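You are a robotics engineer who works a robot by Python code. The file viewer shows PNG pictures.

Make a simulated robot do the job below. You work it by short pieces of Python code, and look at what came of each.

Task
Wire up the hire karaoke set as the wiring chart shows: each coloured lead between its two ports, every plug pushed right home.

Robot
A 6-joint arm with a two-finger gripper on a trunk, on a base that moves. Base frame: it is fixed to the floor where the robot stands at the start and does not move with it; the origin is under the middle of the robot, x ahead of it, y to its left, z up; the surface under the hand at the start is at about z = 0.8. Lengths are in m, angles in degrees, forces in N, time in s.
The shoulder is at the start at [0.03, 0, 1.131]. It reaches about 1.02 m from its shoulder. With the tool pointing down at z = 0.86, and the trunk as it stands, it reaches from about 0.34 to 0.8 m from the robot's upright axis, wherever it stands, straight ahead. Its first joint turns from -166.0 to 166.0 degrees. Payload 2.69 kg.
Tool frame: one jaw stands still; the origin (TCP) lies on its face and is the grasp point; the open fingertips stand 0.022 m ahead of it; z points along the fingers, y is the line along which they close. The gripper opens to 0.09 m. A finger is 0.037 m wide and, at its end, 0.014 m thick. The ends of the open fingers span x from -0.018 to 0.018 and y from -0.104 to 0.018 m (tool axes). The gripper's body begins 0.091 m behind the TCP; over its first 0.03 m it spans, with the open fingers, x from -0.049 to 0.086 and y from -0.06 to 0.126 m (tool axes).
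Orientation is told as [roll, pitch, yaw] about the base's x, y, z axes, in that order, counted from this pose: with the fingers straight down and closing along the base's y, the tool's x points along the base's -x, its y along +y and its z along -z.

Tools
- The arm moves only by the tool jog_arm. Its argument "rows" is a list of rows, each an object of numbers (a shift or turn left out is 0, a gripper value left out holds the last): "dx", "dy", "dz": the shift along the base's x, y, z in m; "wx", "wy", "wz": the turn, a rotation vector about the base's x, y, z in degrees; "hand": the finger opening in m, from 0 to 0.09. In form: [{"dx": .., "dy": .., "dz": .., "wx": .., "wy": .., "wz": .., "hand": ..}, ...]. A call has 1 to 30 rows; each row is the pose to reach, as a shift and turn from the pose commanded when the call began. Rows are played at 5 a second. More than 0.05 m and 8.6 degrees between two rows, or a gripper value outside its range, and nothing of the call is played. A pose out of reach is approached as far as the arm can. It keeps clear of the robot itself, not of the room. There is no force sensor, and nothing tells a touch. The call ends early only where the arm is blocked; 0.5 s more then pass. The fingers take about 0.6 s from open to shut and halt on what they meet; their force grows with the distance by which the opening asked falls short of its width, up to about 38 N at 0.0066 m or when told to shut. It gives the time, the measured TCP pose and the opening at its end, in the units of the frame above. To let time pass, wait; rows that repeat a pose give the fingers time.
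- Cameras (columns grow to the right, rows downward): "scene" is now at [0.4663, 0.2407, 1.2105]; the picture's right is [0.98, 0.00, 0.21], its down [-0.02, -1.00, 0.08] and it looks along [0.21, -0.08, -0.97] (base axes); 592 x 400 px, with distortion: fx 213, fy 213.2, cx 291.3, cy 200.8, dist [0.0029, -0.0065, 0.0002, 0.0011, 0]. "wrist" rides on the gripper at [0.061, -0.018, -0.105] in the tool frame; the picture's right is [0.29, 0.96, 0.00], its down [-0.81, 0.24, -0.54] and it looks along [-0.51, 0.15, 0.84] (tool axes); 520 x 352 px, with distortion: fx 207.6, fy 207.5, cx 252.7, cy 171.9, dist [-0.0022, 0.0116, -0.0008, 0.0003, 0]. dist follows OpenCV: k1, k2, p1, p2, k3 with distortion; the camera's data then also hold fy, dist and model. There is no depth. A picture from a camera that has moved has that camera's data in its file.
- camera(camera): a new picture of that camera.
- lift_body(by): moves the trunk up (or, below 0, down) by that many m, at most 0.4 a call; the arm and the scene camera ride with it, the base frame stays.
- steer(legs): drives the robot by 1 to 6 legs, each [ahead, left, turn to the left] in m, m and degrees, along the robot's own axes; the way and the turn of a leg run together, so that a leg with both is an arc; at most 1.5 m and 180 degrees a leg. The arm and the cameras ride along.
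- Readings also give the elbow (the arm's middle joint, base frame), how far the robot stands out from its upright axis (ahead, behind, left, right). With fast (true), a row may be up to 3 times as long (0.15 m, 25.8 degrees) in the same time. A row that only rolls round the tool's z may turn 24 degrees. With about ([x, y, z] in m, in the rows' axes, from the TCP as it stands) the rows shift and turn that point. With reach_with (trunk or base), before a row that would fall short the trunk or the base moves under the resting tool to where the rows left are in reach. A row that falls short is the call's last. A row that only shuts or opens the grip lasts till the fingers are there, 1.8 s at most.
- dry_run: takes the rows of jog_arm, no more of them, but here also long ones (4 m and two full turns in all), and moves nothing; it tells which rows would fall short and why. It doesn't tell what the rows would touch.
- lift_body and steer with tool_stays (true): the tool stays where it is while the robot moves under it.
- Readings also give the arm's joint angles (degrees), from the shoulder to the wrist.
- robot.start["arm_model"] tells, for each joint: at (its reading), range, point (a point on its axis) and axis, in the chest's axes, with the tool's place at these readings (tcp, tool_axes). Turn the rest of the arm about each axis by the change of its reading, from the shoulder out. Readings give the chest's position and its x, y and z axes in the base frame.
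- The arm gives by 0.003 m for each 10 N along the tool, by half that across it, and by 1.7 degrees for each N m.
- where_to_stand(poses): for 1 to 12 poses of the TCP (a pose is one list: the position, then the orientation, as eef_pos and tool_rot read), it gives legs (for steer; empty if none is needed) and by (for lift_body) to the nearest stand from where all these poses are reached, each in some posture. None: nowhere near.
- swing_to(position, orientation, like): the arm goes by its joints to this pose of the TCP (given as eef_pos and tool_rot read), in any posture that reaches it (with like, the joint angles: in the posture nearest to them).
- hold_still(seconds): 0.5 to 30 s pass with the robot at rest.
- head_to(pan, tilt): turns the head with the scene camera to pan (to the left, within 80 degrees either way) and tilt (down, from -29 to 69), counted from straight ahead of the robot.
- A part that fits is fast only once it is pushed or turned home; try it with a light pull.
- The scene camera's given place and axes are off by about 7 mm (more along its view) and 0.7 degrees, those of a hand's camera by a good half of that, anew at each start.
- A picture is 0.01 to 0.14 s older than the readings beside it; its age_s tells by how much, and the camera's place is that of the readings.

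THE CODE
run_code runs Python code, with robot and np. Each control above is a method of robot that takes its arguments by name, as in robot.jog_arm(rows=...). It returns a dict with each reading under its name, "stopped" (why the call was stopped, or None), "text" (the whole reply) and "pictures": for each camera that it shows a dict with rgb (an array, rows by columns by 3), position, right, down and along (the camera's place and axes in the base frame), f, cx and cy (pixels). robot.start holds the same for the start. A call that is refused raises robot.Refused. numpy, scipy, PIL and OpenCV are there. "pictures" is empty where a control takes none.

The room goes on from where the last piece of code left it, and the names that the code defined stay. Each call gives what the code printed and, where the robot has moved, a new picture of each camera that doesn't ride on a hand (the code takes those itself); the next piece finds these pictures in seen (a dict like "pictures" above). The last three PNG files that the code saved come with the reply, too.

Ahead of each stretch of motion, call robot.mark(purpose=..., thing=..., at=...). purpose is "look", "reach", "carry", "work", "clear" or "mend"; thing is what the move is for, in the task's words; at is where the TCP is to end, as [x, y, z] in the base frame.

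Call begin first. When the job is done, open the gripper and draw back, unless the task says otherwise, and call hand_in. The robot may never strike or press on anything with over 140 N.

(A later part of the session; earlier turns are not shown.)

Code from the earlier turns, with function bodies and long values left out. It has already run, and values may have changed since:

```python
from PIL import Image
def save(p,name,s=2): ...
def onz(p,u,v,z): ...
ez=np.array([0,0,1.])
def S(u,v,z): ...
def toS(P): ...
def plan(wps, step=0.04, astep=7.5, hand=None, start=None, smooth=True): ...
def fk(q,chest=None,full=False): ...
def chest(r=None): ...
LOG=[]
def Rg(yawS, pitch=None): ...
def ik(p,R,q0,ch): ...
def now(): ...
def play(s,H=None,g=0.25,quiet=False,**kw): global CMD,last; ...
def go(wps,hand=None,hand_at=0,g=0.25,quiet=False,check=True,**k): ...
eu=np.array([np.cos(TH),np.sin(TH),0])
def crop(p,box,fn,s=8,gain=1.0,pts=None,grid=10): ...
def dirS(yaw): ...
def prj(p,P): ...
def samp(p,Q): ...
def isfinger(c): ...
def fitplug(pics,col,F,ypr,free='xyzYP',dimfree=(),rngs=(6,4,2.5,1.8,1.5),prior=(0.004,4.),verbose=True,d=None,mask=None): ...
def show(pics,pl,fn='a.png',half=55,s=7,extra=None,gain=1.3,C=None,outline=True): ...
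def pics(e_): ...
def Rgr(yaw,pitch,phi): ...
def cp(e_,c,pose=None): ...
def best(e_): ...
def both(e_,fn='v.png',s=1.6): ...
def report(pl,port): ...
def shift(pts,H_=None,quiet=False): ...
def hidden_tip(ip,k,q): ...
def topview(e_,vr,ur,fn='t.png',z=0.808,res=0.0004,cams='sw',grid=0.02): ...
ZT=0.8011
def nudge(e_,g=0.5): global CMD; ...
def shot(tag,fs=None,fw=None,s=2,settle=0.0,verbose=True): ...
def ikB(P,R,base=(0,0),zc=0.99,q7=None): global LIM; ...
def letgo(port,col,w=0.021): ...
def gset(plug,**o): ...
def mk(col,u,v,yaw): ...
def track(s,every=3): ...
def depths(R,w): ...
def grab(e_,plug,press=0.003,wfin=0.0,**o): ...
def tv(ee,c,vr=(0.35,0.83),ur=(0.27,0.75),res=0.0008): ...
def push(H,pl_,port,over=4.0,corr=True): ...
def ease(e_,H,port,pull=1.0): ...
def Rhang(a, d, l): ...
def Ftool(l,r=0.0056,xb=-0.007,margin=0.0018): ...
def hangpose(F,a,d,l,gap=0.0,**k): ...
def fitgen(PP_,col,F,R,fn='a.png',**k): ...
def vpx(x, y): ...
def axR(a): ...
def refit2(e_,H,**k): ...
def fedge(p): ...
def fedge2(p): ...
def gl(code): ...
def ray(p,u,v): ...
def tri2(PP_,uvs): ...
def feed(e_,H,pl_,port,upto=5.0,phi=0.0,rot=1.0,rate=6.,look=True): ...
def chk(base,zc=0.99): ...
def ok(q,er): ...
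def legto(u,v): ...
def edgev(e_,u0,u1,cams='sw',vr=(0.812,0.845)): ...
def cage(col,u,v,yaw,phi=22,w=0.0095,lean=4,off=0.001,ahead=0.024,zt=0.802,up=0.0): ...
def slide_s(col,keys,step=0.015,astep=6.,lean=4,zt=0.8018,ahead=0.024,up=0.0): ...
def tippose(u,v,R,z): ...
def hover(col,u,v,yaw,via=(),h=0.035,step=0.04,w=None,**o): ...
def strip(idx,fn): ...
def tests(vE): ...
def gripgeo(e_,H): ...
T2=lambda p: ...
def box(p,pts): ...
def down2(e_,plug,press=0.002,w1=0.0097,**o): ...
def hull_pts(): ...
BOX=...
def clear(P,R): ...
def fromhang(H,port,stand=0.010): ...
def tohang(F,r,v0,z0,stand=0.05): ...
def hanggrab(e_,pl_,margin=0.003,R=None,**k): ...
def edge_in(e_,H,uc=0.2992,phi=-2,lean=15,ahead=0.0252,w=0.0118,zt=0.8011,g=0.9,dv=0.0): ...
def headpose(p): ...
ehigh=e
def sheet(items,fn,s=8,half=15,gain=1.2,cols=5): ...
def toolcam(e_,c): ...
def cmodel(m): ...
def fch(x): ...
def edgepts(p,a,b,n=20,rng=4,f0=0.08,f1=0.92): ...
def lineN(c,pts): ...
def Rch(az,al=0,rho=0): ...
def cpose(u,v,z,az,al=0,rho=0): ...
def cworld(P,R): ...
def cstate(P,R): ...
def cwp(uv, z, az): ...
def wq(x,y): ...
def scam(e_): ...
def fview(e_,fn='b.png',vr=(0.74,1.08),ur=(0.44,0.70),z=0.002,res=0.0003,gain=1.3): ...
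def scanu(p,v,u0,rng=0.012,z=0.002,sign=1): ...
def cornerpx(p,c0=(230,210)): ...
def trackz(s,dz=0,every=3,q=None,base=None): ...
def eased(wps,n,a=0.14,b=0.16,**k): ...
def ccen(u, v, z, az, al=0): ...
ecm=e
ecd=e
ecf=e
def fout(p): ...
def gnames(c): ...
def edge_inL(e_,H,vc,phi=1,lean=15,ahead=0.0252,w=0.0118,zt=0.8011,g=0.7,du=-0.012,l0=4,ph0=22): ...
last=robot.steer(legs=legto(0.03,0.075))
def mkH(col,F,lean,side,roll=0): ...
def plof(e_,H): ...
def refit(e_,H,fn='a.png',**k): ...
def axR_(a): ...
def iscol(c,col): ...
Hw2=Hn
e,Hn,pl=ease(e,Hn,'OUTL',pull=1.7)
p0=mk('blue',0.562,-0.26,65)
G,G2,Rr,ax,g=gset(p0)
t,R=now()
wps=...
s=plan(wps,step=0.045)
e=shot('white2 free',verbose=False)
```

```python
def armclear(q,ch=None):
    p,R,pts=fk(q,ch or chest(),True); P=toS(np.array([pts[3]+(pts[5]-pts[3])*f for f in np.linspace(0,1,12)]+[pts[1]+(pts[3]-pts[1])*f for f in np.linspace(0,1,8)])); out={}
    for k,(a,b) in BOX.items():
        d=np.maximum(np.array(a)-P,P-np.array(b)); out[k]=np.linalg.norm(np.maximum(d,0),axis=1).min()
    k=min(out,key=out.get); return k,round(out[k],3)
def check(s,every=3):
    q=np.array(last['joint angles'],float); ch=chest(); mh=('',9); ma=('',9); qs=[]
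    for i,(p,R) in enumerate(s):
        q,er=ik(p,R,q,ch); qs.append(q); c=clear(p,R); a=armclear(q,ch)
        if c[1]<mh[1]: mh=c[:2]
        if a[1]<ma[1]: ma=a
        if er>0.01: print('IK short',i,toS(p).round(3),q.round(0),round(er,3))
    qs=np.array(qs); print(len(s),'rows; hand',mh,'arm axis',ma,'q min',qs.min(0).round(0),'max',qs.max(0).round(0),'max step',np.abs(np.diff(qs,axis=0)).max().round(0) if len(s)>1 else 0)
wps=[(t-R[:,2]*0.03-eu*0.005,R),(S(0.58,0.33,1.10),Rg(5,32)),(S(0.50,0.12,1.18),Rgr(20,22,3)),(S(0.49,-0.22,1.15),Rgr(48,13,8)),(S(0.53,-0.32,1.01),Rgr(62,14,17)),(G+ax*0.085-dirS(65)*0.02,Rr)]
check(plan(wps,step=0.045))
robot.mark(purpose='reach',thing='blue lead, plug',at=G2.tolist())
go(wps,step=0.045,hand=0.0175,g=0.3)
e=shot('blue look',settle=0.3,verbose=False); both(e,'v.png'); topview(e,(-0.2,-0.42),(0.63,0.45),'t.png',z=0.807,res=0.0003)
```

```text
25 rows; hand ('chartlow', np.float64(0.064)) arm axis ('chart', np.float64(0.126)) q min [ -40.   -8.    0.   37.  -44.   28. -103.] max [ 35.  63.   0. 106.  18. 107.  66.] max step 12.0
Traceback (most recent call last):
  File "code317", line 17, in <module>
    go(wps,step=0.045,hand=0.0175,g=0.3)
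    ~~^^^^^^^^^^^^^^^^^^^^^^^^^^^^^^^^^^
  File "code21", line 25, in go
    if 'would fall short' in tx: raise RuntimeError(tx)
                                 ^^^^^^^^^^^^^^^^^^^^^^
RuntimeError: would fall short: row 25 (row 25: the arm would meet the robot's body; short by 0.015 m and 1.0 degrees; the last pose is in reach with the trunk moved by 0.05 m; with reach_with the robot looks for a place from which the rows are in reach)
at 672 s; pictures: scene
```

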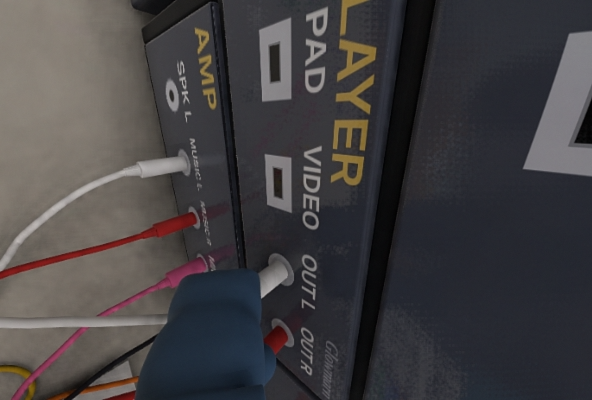

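```python
wps=wps[:4]+[(S(0.52,-0.315,1.01),Rgr(62,14,14)),(S(0.55,-0.32,0.92),Rgr(65,16,20)),(G+ax*0.045-dirS(65)*0.02,Rr)]
check(plan(wps,step=0.045))
go(wps,step=0.045,hand=0.0175,g=0.3)
e=shot('blue look',settle=0.3,verbose=False); both(e,'v.png'); topview(e,(-0.2,-0.42),(0.63,0.45),'t.png',z=0.807,res=0.0003)
```

```text
26 rows; hand ('chartlow', np.float64(0.054)) arm axis ('chart', np.float64(0.123)) q min [ -40.   -8.    0.   49.  -44.   28. -105.] max [ 36.  60.   0. 106.  18.  99.  66.] max step 12.0
t 678.6 uvz [ 0.5587 -0.3102  0.8687] err mm [-0.9 -1.1 -1.7] aerr 0.19 w 0.0183 q [33.1, 59.0, 0.0, 50.3, 8.9, 97.6, -103.7] zc 0.9931
at 679 s; pictures: scene, v.png, t.png
```

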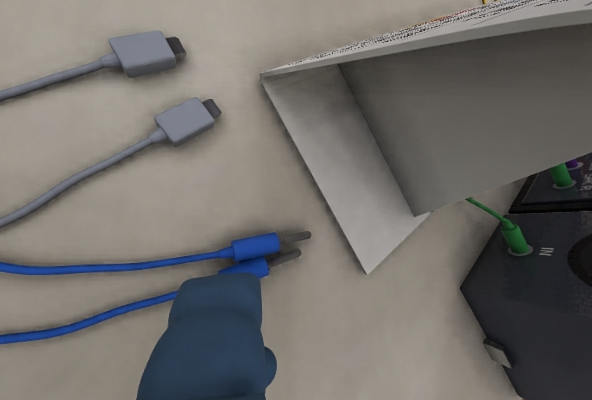

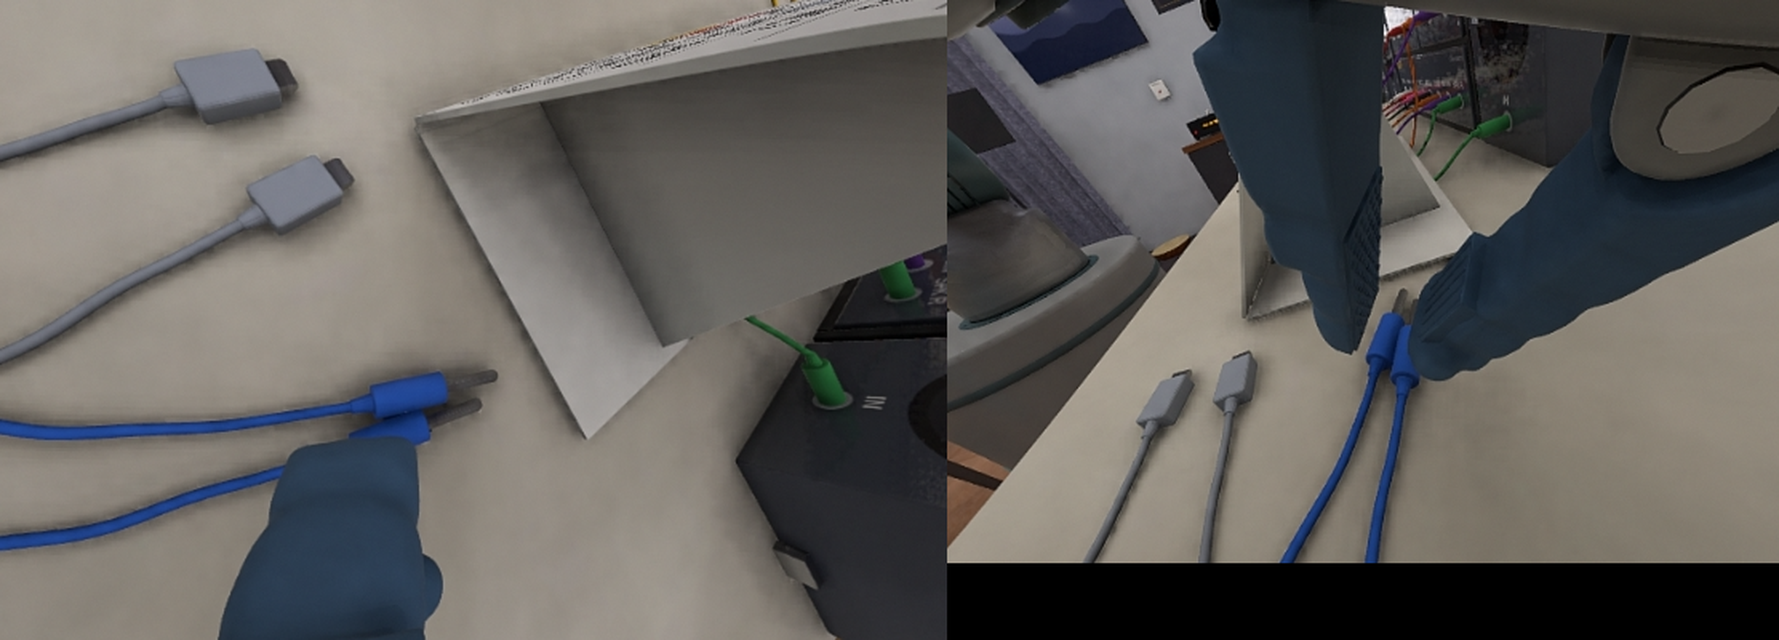

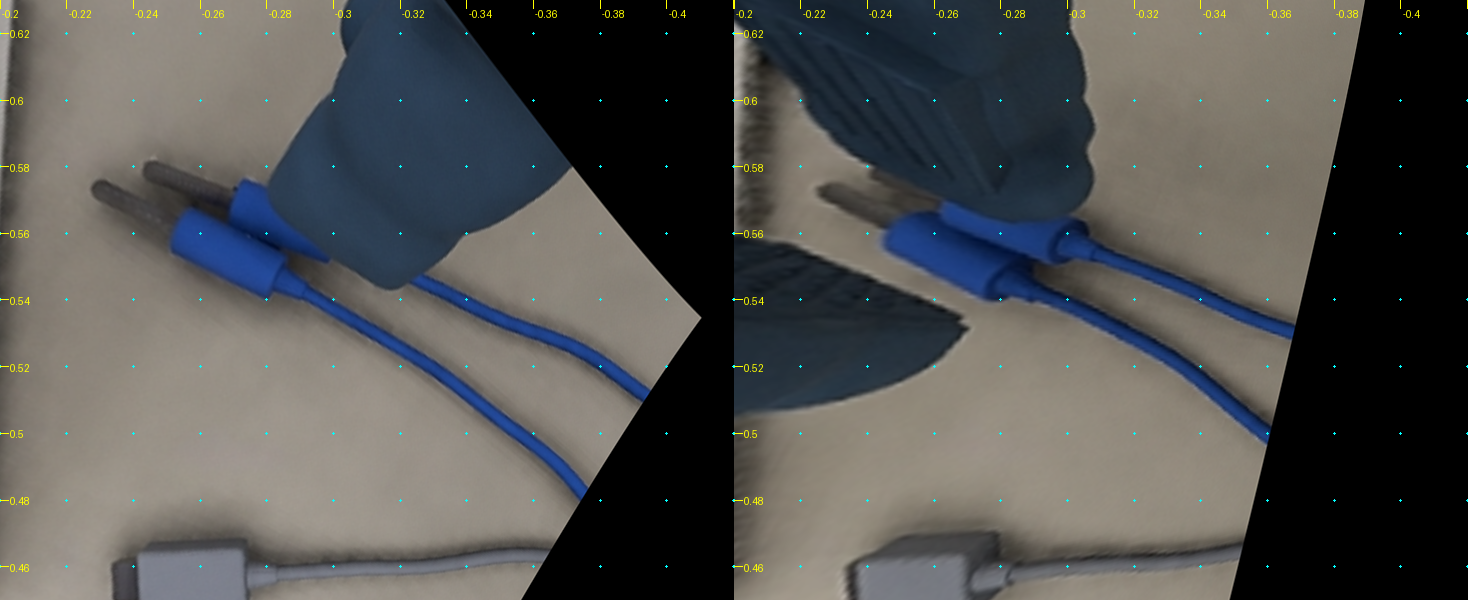

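```python
ebl=e
ci=[q for q in LOG if q['tag']=='chart in'][-1]
ims=[crop(ecm['s'],(480,105,570,175),None,9,1.1),crop(ecf['s'],(420,120,500,182),None,10,1.1),crop(ci['s'],(470,120,550,182),None,10,1.1),crop(ehigh['s'],(360,160,420,210),None,12,1.1)]
I=Image.new('RGB',(1620,1270)); [I.paste(m,(815*(i%2),635*(i//2))) for i,m in enumerate(ims)]; I.save('a.png')
p_=robot.start['pictures']['scene']; save(p_,'b.png',2)
```

```text
at 679 s; pictures: a.png, b.png
```

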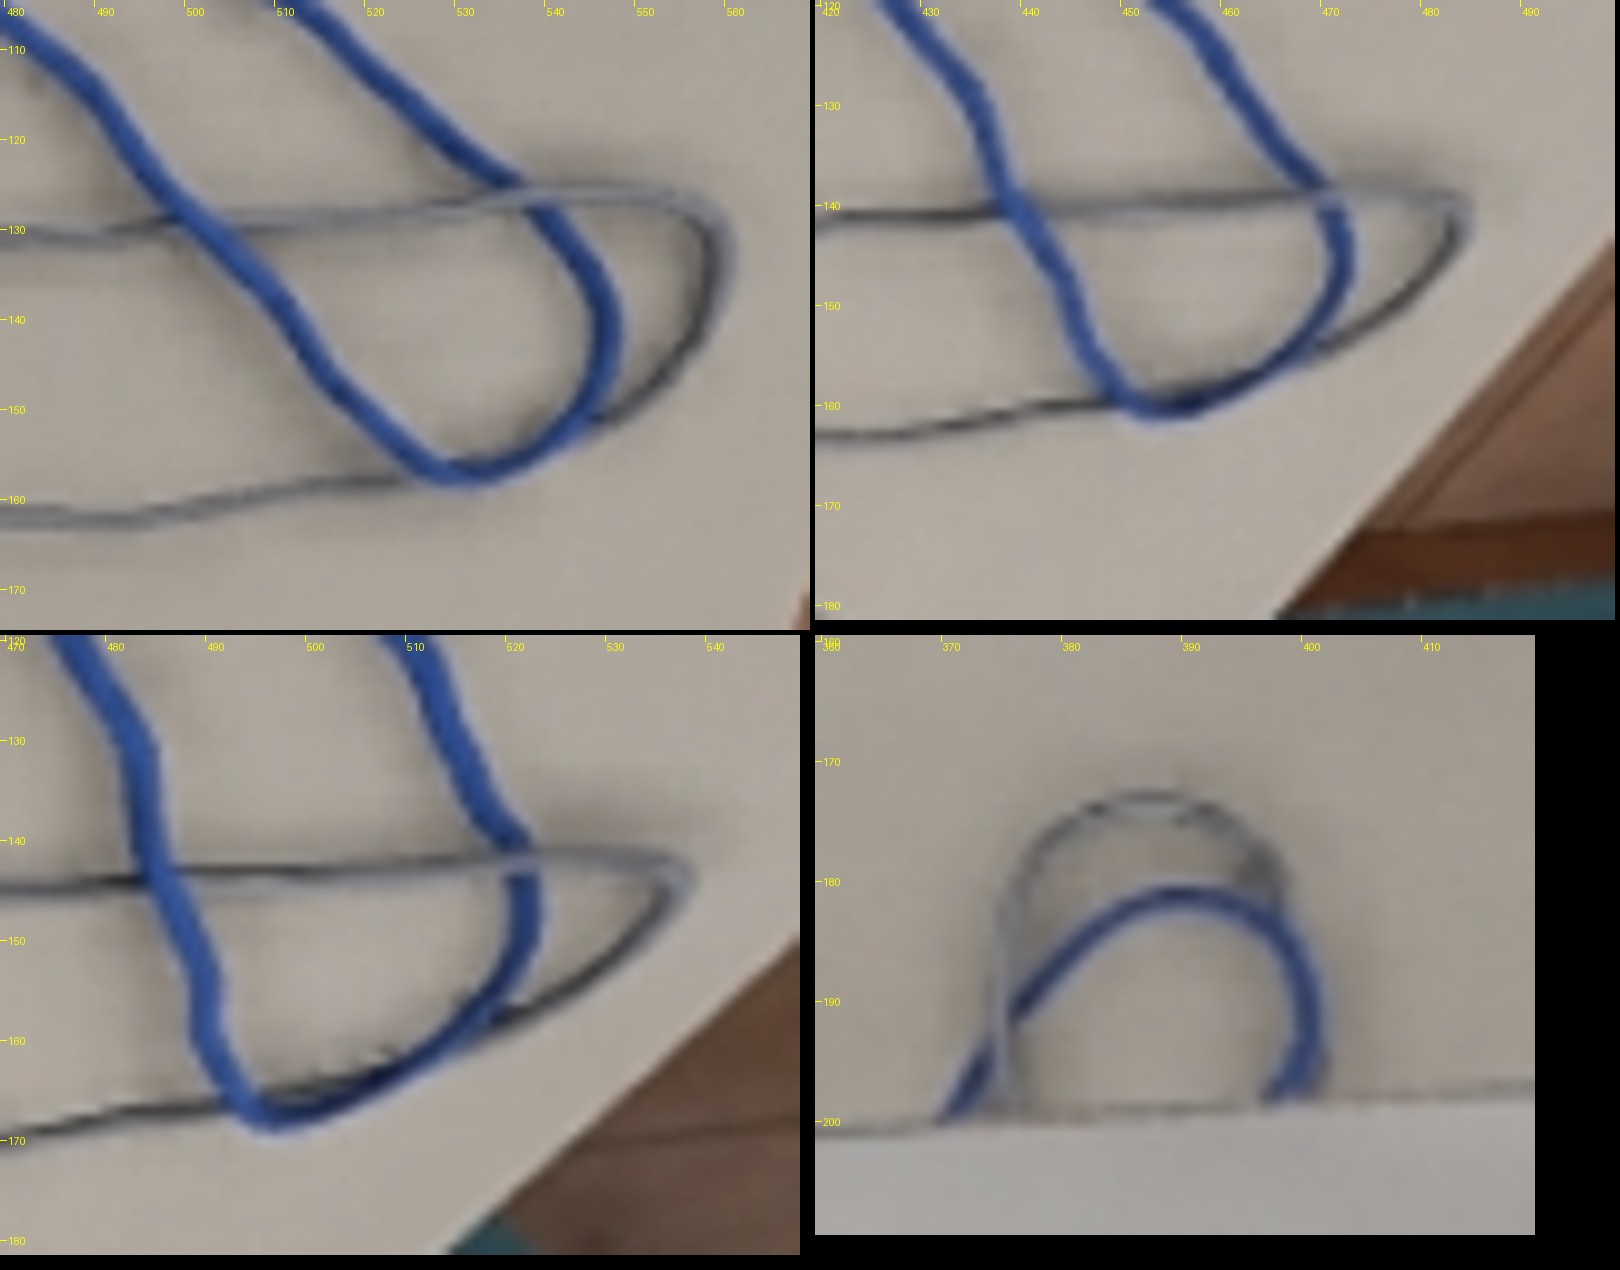

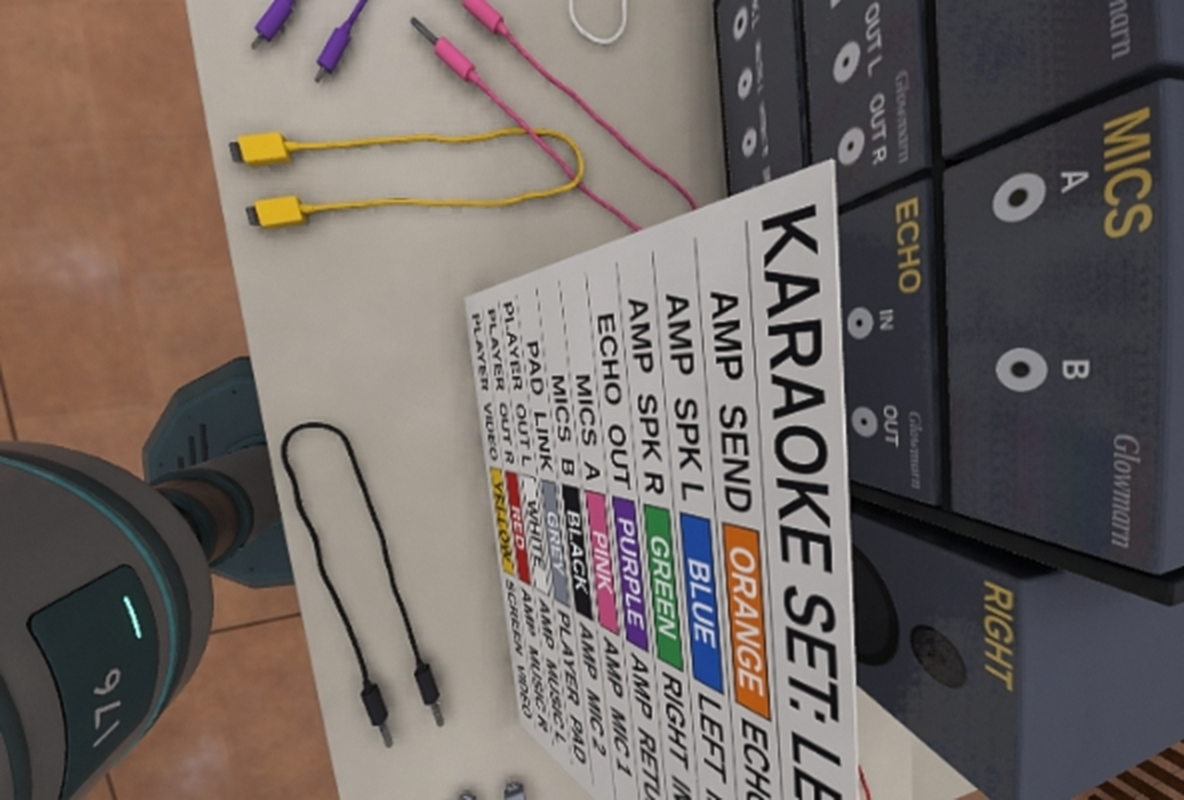

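```python
PP=pics(ebl)
pb1=fitplug(PP,'blue',S(0.5605,-0.255,0.8084),[63,0,0],free='xyzY',rngs=(4,3,2,1.5),prior=(0.003,3.)); show(PP,pb1,'a.png',half=50,s=7)
pb2=fitplug(PP,'blue',S(0.570,-0.272,0.8084),[68,0,0],free='xyzY',rngs=(3,2,1.5),prior=(0.002,3.))
def cabscan(p,col,O,d,ss,lat=(-0.03,0.05),z=0.8045):
    n=np.cross(d,ez); out=[]
    for s_ in ss:
        ls=np.arange(lat[0],lat[1],0.0003); P=O-d*s_+ls[:,None]*n; P[:,2]=z; m=iscol(samp(p,prj(p,P)),col)&~isfinger(samp(p,prj(p,P)))
        k=np.flatnonzero(np.diff(np.r_[0,m,0])); out.append((round(s_,3),[round(1e3*(ls[a]+ls[min(b,len(ls)-1)])/2,1) for a,b in zip(k[::2],k[1::2]) if b-a>5]))
    return out
for p_ in PP: print(cabscan(p_,'blue',pb1['F'],dirS(pb1['ypr'][0]),np.arange(0.055,0.125,0.01)))
pg=[fitplug(PP,'grey',S(u_,-0.242,0.8071),[90,0,0],free='xyzY',dimfree=('L','r','h','T','t','k'),rngs=(6,4,3,2,1.5),prior=(0.004,4.)) for u_ in (0.457,0.407)]; show(PP,pg[0],'b.png',half=40,s=9)
```

```text
blue F [ 0.5605 -0.2551  0.8079] ypr [63.4  0.   0. ] tip [ 0.5739 -0.2283  0.8079] {} n [(79, 44), (48, 35)] med 0.12
blue F [ 0.5687 -0.2714  0.8081] ypr [69.3  0.   0. ] tip [ 0.5793 -0.2433  0.8081] {} n [(43, 62), (22, 17)] med 0.14
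[(np.float64(0.055), [np.float64(-0.3)]), (np.float64(0.065), [np.float64(-0.9)]), (np.float64(0.075), [np.float64(-1.6), np.float64(19.5)]), (np.float64(0.085), [np.float64(-2.7), np.float64(19.7)]), (np.float64(0.095), [np.float64(-4.2), np.float64(19.7)]), (np.float64(0.105), [np.float64(-6.3), np.float64(20.7)]), (np.float64(0.115), [np.float64(-8.4), np.float64(21.9)]), (np.float64(0.125), [np.float64(-10.2), np.float64(22.2)])]
[(np.float64(0.055), [np.float64(-0.3), np.float64(18.0)]), (np.float64(0.065), [np.float64(-0.3), np.float64(19.1)]), (np.float64(0.075), [np.float64(-0.6), np.float64(20.0)]), (np.float64(0.085), [np.float64(-1.3), np.float64(20.1)]), (np.float64(0.095), [np.float64(-3.0), np.float64(20.4)]), (np.float64(0.105), [np.float64(-5.5), np.float64(21.3)]), (np.float64(0.115), [np.float64(-7.8), np.float64(23.1)]), (np.float64(0.125), [np.float64(-6.4), np.float64(26.4)])]
grey F [ 0.4561 -0.2435  0.8066] ypr [92.7  0.   0. ] tip [ 0.4557 -0.2335  0.8066] {'L': np.float64(30.47), 'r': np.float64(9.61), 'h': np.float64(5.25), 'T': np.float64(10.02), 't': np.float64(6.61), 'k': np.float64(0.33)} n [(112, 41), (42, 15)] med 0.15
grey F [ 0.4097 -0.2396  0.8066] ypr [84.3  0.   0. ] tip [ 0.4106 -0.2302  0.8066] {'L': np.float64(31.18), 'r': np.float64(9.54), 'h': np.float64(5.2), 'T': np.float64(9.49), 't': np.float64(7.45), 'k': np.float64(0.04)} n [(124, 37), (66, 16)] med 0.14
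at 679 s; pictures: a.png, b.png
```

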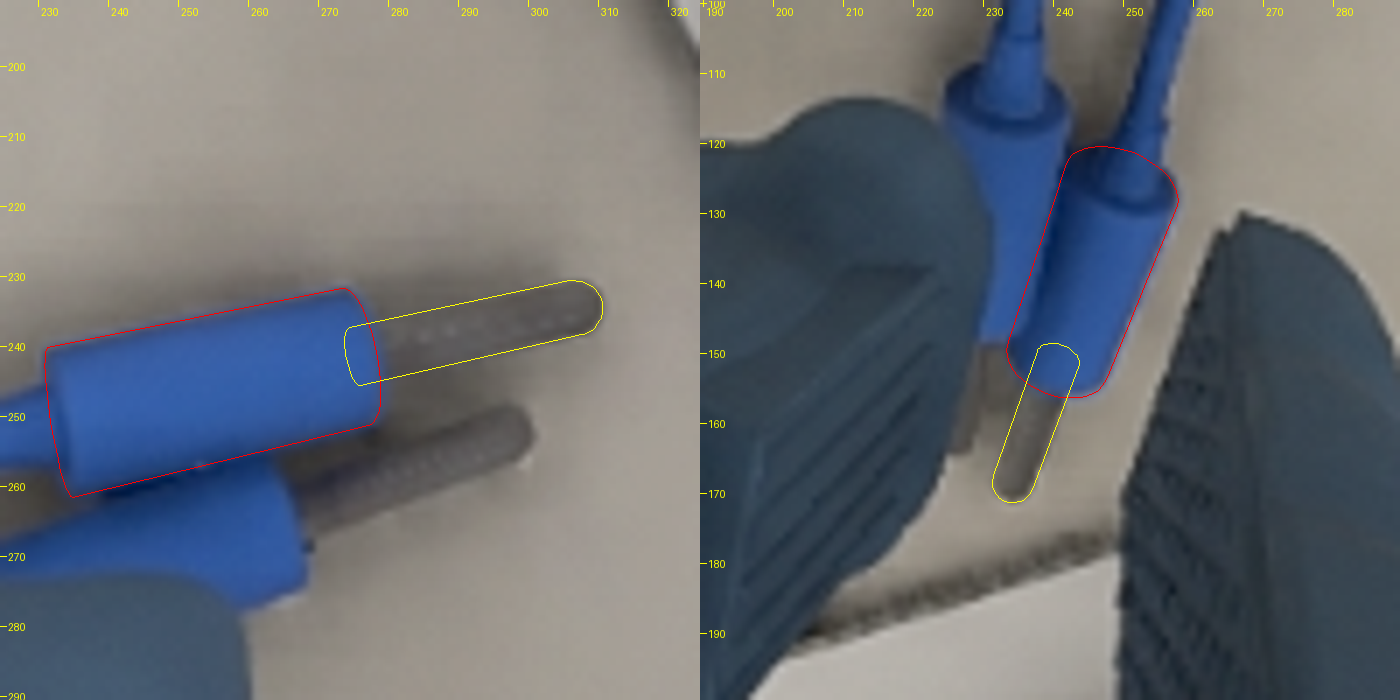

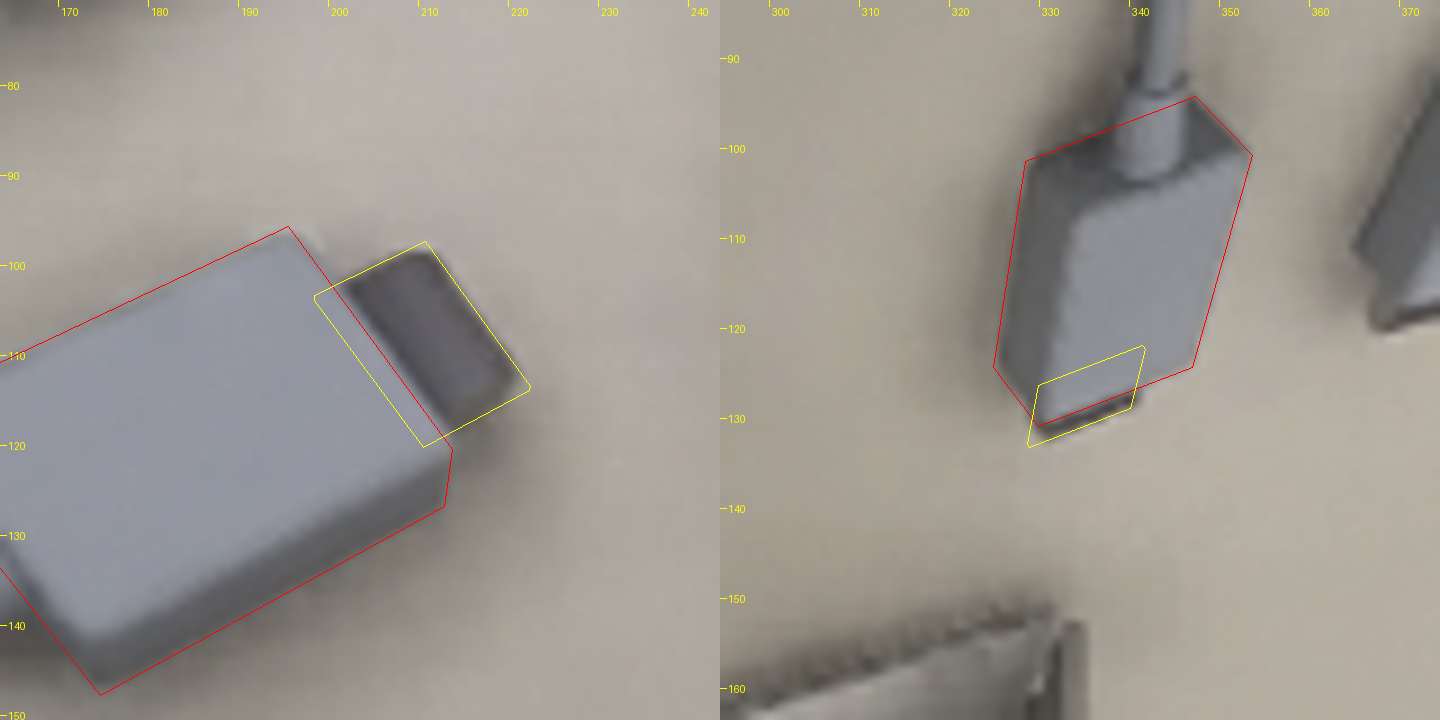

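```python
nudge(ebl,0.6)
yb=63.4; Fb=pb1['F'].copy(); Rs_=Rgr(yb,6,0); zs=ZT+0.0008+max(depths(Rs_,0.03))
def lp(l,s_,z): P=Fb-dirS(yb)*s_+dirS(yb-90)*l; P[2]=z; return P,Rs_
robot.mark(purpose='work',thing='blue lead, part its two plugs',at=lp(0.046,0.045,zs)[0].tolist())
wps=[lp(0.0148,0.095,zs+0.025),lp(0.0148,0.095,zs+0.012)]
check(plan(wps,step=0.02,astep=6))
go(wps,step=0.02,astep=6,hand=0.03,g=0)
e=shot('blue part pre',settle=0.3,verbose=False); both(e,'v.png'); t,R=best(e)
print('tcp l,s',(t-Fb)@dirS(yb-90),-(t-Fb)@dirS(yb),t[2]-zs)
for p_ in pics(e): print(cabscan(p_,'blue',Fb,dirS(yb),[0.06,0.08,0.1,0.12]))
```

```text
7 rows; hand ('chartlow', np.float64(0.055)) arm axis ('chart', np.float64(0.13)) q min [  33.   44.    0.   54.    7.   57. -111.] max [  36.   57.    0.   81.    8.   93. -104.] max step 8.0
t 680.4 uvz [ 0.5316 -0.347   0.8371] err mm [ 0.4 -0.3  1.1] aerr 0.30 w 0.0302 q [36.1, 43.8, 0.0, 81.2, 6.7, 56.9, -111.1] zc 0.9931
tcp l,s 0.015322543596746266 0.09531909801754099 0.012883242733947475
[(0.06, [np.float64(-1.0), np.float64(19.5)]), (0.08, [np.float64(-3.0)]), (0.1, [np.float64(-5.8)]), (0.12, [np.float64(-9.3), np.float64(20.9)])]
[(0.06, [np.float64(18.9)]), (0.08, [np.float64(20.0)]), (0.1, [np.float64(20.4)]), (0.12, [np.float64(-8.4), np.float64(22.7)])]
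at 680 s; pictures: scene, v.png
```

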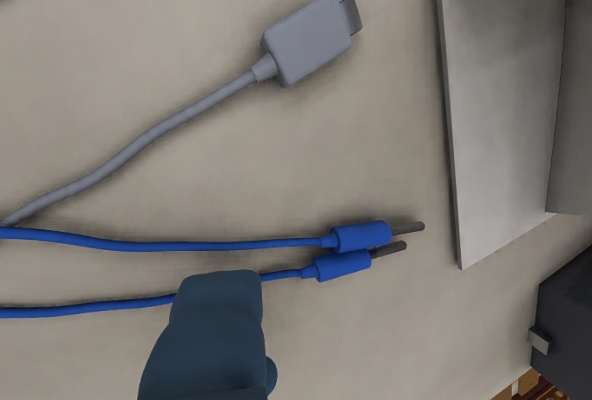

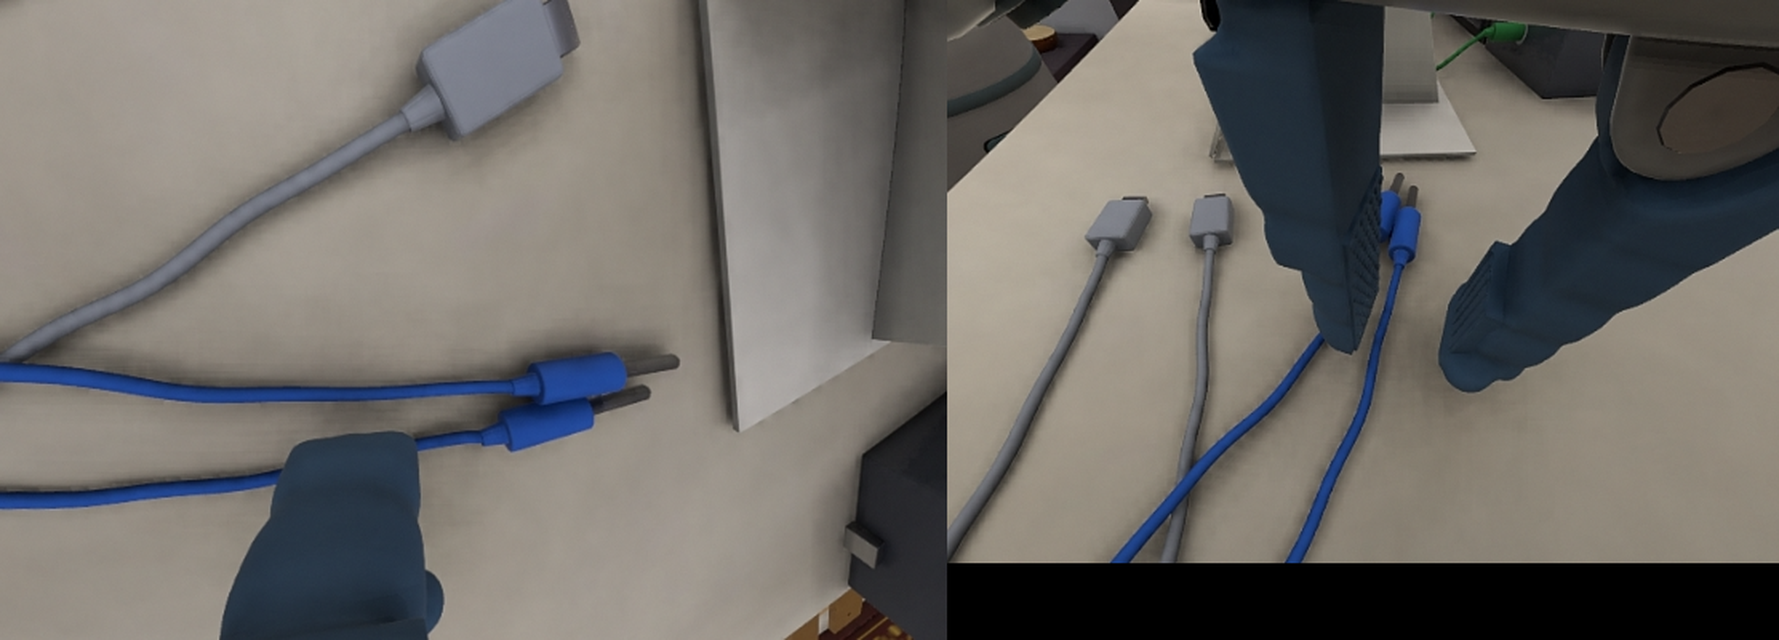

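```python
nudge(e,0.8)
wps=[lp(0.0148,0.094,zs),lp(0.028,0.082,zs),lp(0.040,0.064,zs),lp(0.047,0.046,zs)]
s=[lp(0.0148,0.095,zs+0.006),lp(0.0148,0.0945,zs+0.001)]+plan(wps,step=0.011,start=lp(0.0148,0.0945,zs+0.001)); check(s); print(clear(*s[-1]))
assert clear(*s[-1])[1]>0.012
play(s,g=0)
e=shot('blue parted',settle=0.3,verbose=False); both(e,'v.png')
```

```text
9 rows; hand ('chartlow', np.float64(0.029)) arm axis ('chart', np.float64(0.103)) q min [  31.   45.    0.   76.    7.   56. -111.] max [  36.   48.    0.   81.    7.   57. -106.] max step 1.0
('chartlow', np.float64(0.029), 'minz 0.878')
t 682.6 uvz [ 0.5807 -0.3163  0.8235] err mm [-1.2  1.  -0.5] aerr 0.28 w 0.0302 q [31.2, 47.0, 0.0, 77.3, 7.2, 57.1, -106.9] zc 0.9931
at 683 s; pictures: scene, v.png
```

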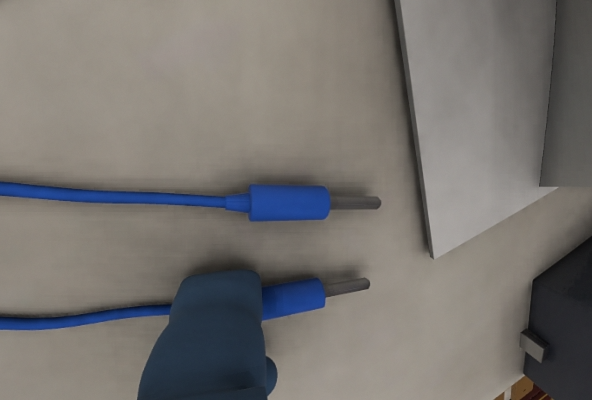

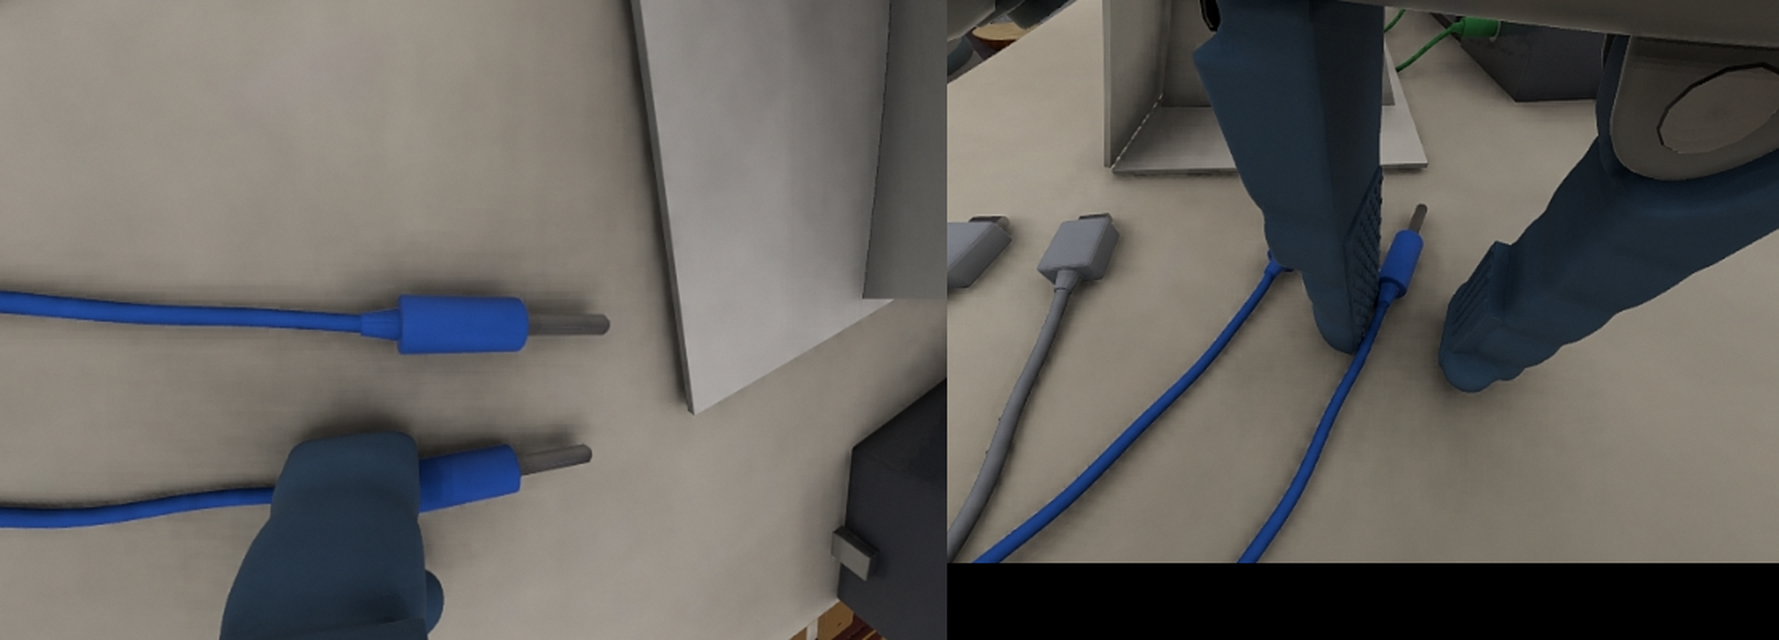

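```python
ps=cp(e,'s'); Fa=onz(ps,329,203,0.8084); Ra=onz(ps,251,203,0.8084); ya=np.degrees(np.arctan2(*(toS(Fa-Ra)[[1,0]]))); print(toS(Fa),ya)
pb1=fitplug([ps],'blue',Fa,[ya,0,0],free='xyY',rngs=(4,3,2,1.5),prior=(0.003,3.))
nudge(e,0.5); t,R=now(); u_,v_=toS(pb1['F'])[:2]
e,pb1=hover('blue',u_,v_,pb1['ypr'][0],via=[(t+ez*0.022,R)],h=0.025,step=0.025) if False else (None,pb1)
G,G2,Rr,ax,g=gset(pb1); robot.mark(purpose='reach',thing='blue lead, plug',at=G2.tolist())
wps=[(t+ez*0.024,R),(G+ax*0.034,Rr),(G+ax*0.024,Rr)]; check(plan(wps,step=0.02))
go(wps,step=0.02,hand=0.0175,hand_at=0.3,g=0)
e=shot('blue hover',settle=0.3,verbose=False); both(e,'v.png')
pb1=fitplug(pics(e),'blue',pb1['F'],pb1['ypr'],free='xyzY',rngs=(10,7,5,3,2,1.5),prior=(0.006,5.)); show(pics(e),pb1,half=55,s=7)
```

```text
[ 0.5654 -0.2506  0.8084] 57.37816857313305
blue F [ 0.5654 -0.2501  0.8084] ypr [57.7  0.   0. ] tip [ 0.5814 -0.2248  0.8084] {} n [(135, 56)] med 0.16
7 rows; hand ('chartlow', np.float64(0.016)) arm axis ('chart', np.float64(0.106)) q min [  31.   47.    0.   59.    7.   58. -106.] max [ 32.  56.   0.  76.  13.  90. -97.] max step 8.0
t 684.5 uvz [ 0.5594 -0.2756  0.8512] err mm [-0.7  1.3 -0. ] aerr 0.05 w 0.0181 q [32.1, 55.0, 0.0, 61.4, 12.7, 89.3, -97.7] zc 0.9931
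blue F [ 0.5634 -0.2528  0.8086] ypr [57.5  0.   0. ] tip [ 0.5796 -0.2275  0.8086] {} n [(48, 62), (97, 38)] med 0.16
at 684 s; pictures: scene, v.png, a.png
```

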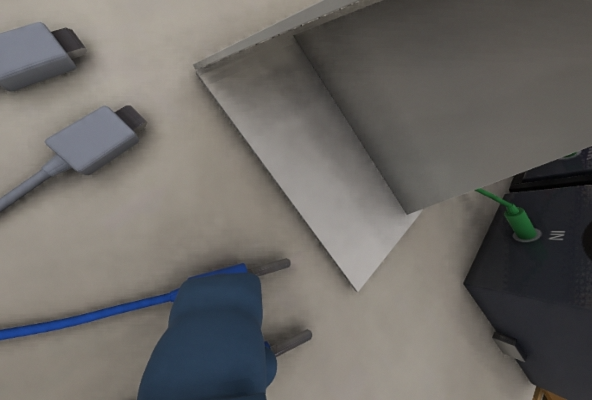

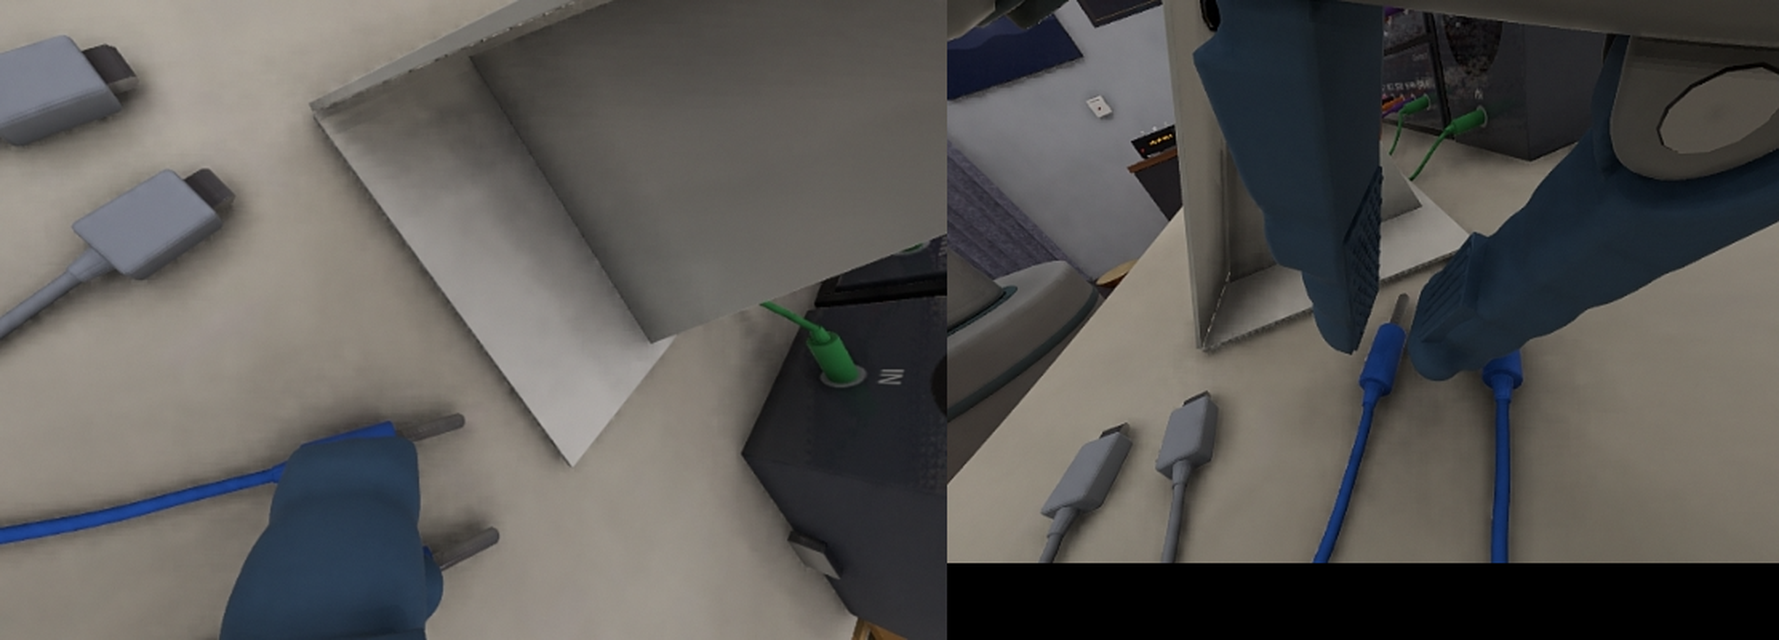

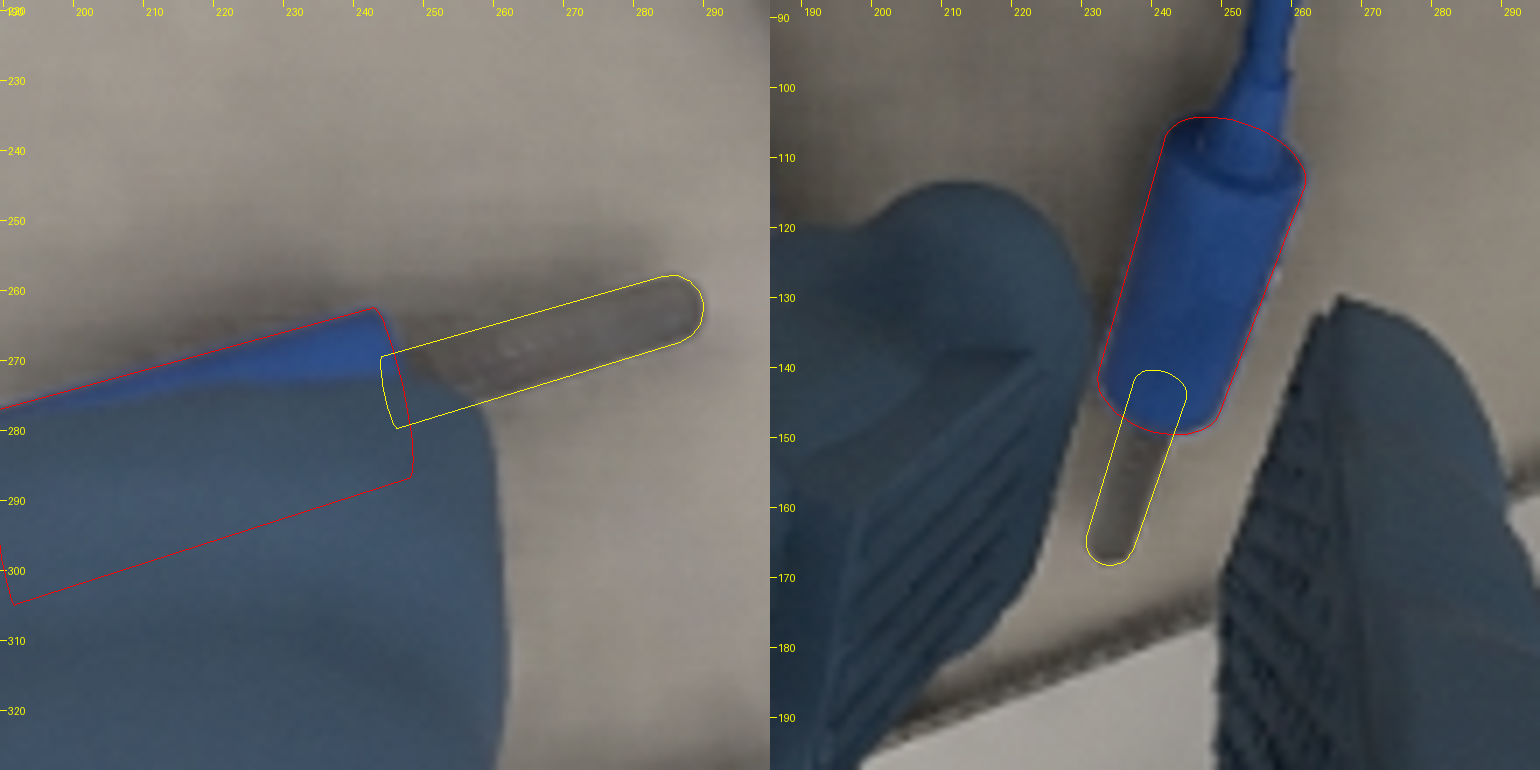

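```python
G,G2,Rr,ax,g=gset(pb1); print(clear(G2,Rr))
e,Hb,pl=grab(e,pb1,press=0.003); gripgeo(e,Hb)
for i in (76,141,142,143,144): print(LOG[i]['tag'],LOG[i]['width'],toS(LOG[i]['pose'][0]).round(3))
```

```text
('chartlow', np.float64(0.013), 'minz 0.859')
t 686.3 uvz [ 0.5495 -0.2763  0.8239] err mm [-0.2 -2.1  1.7] aerr 0.35 w 0.0094 q [32.7, 55.4, 0.0, 65.0, 12.9, 85.5, -98.9] zc 0.9931
  reg {'s': [], 'w': []} rms 0.00 d [0. 0. 0.] vs cmd [-0.7 -0.5  2.1]
blue F [ 0.5636 -0.2534  0.808 ] ypr [55.5  0.1  0. ] tip [ 0.5806 -0.2287  0.8081] {} n [(30, 82), (20, 38)] med 0.15
  in tool F [-20.7  -7.4  21.2] lean 15.5 side -1.8
  rear [ 9.2 -6.4 13. ] G2 z 0.8252 tcp z 0.8243
   w 9.4  cap gap 0.5 at x 8.4 s -31.0 angle 33  q [ 9.2 -6.4 13. ]  tips z 0.8027 0.8015
pink closed 0.0107 [0.532 0.481 0.826]
red in OUTR 0.01 [0.704 0.307 0.955]
red pushed 0.01 [0.713 0.307 0.954]
red eased 0.01 [0.713 0.307 0.954]
pink2 prehang 0.024 [0.213 0.253 0.769]
at 686 s; pictures: scene, a.png
```

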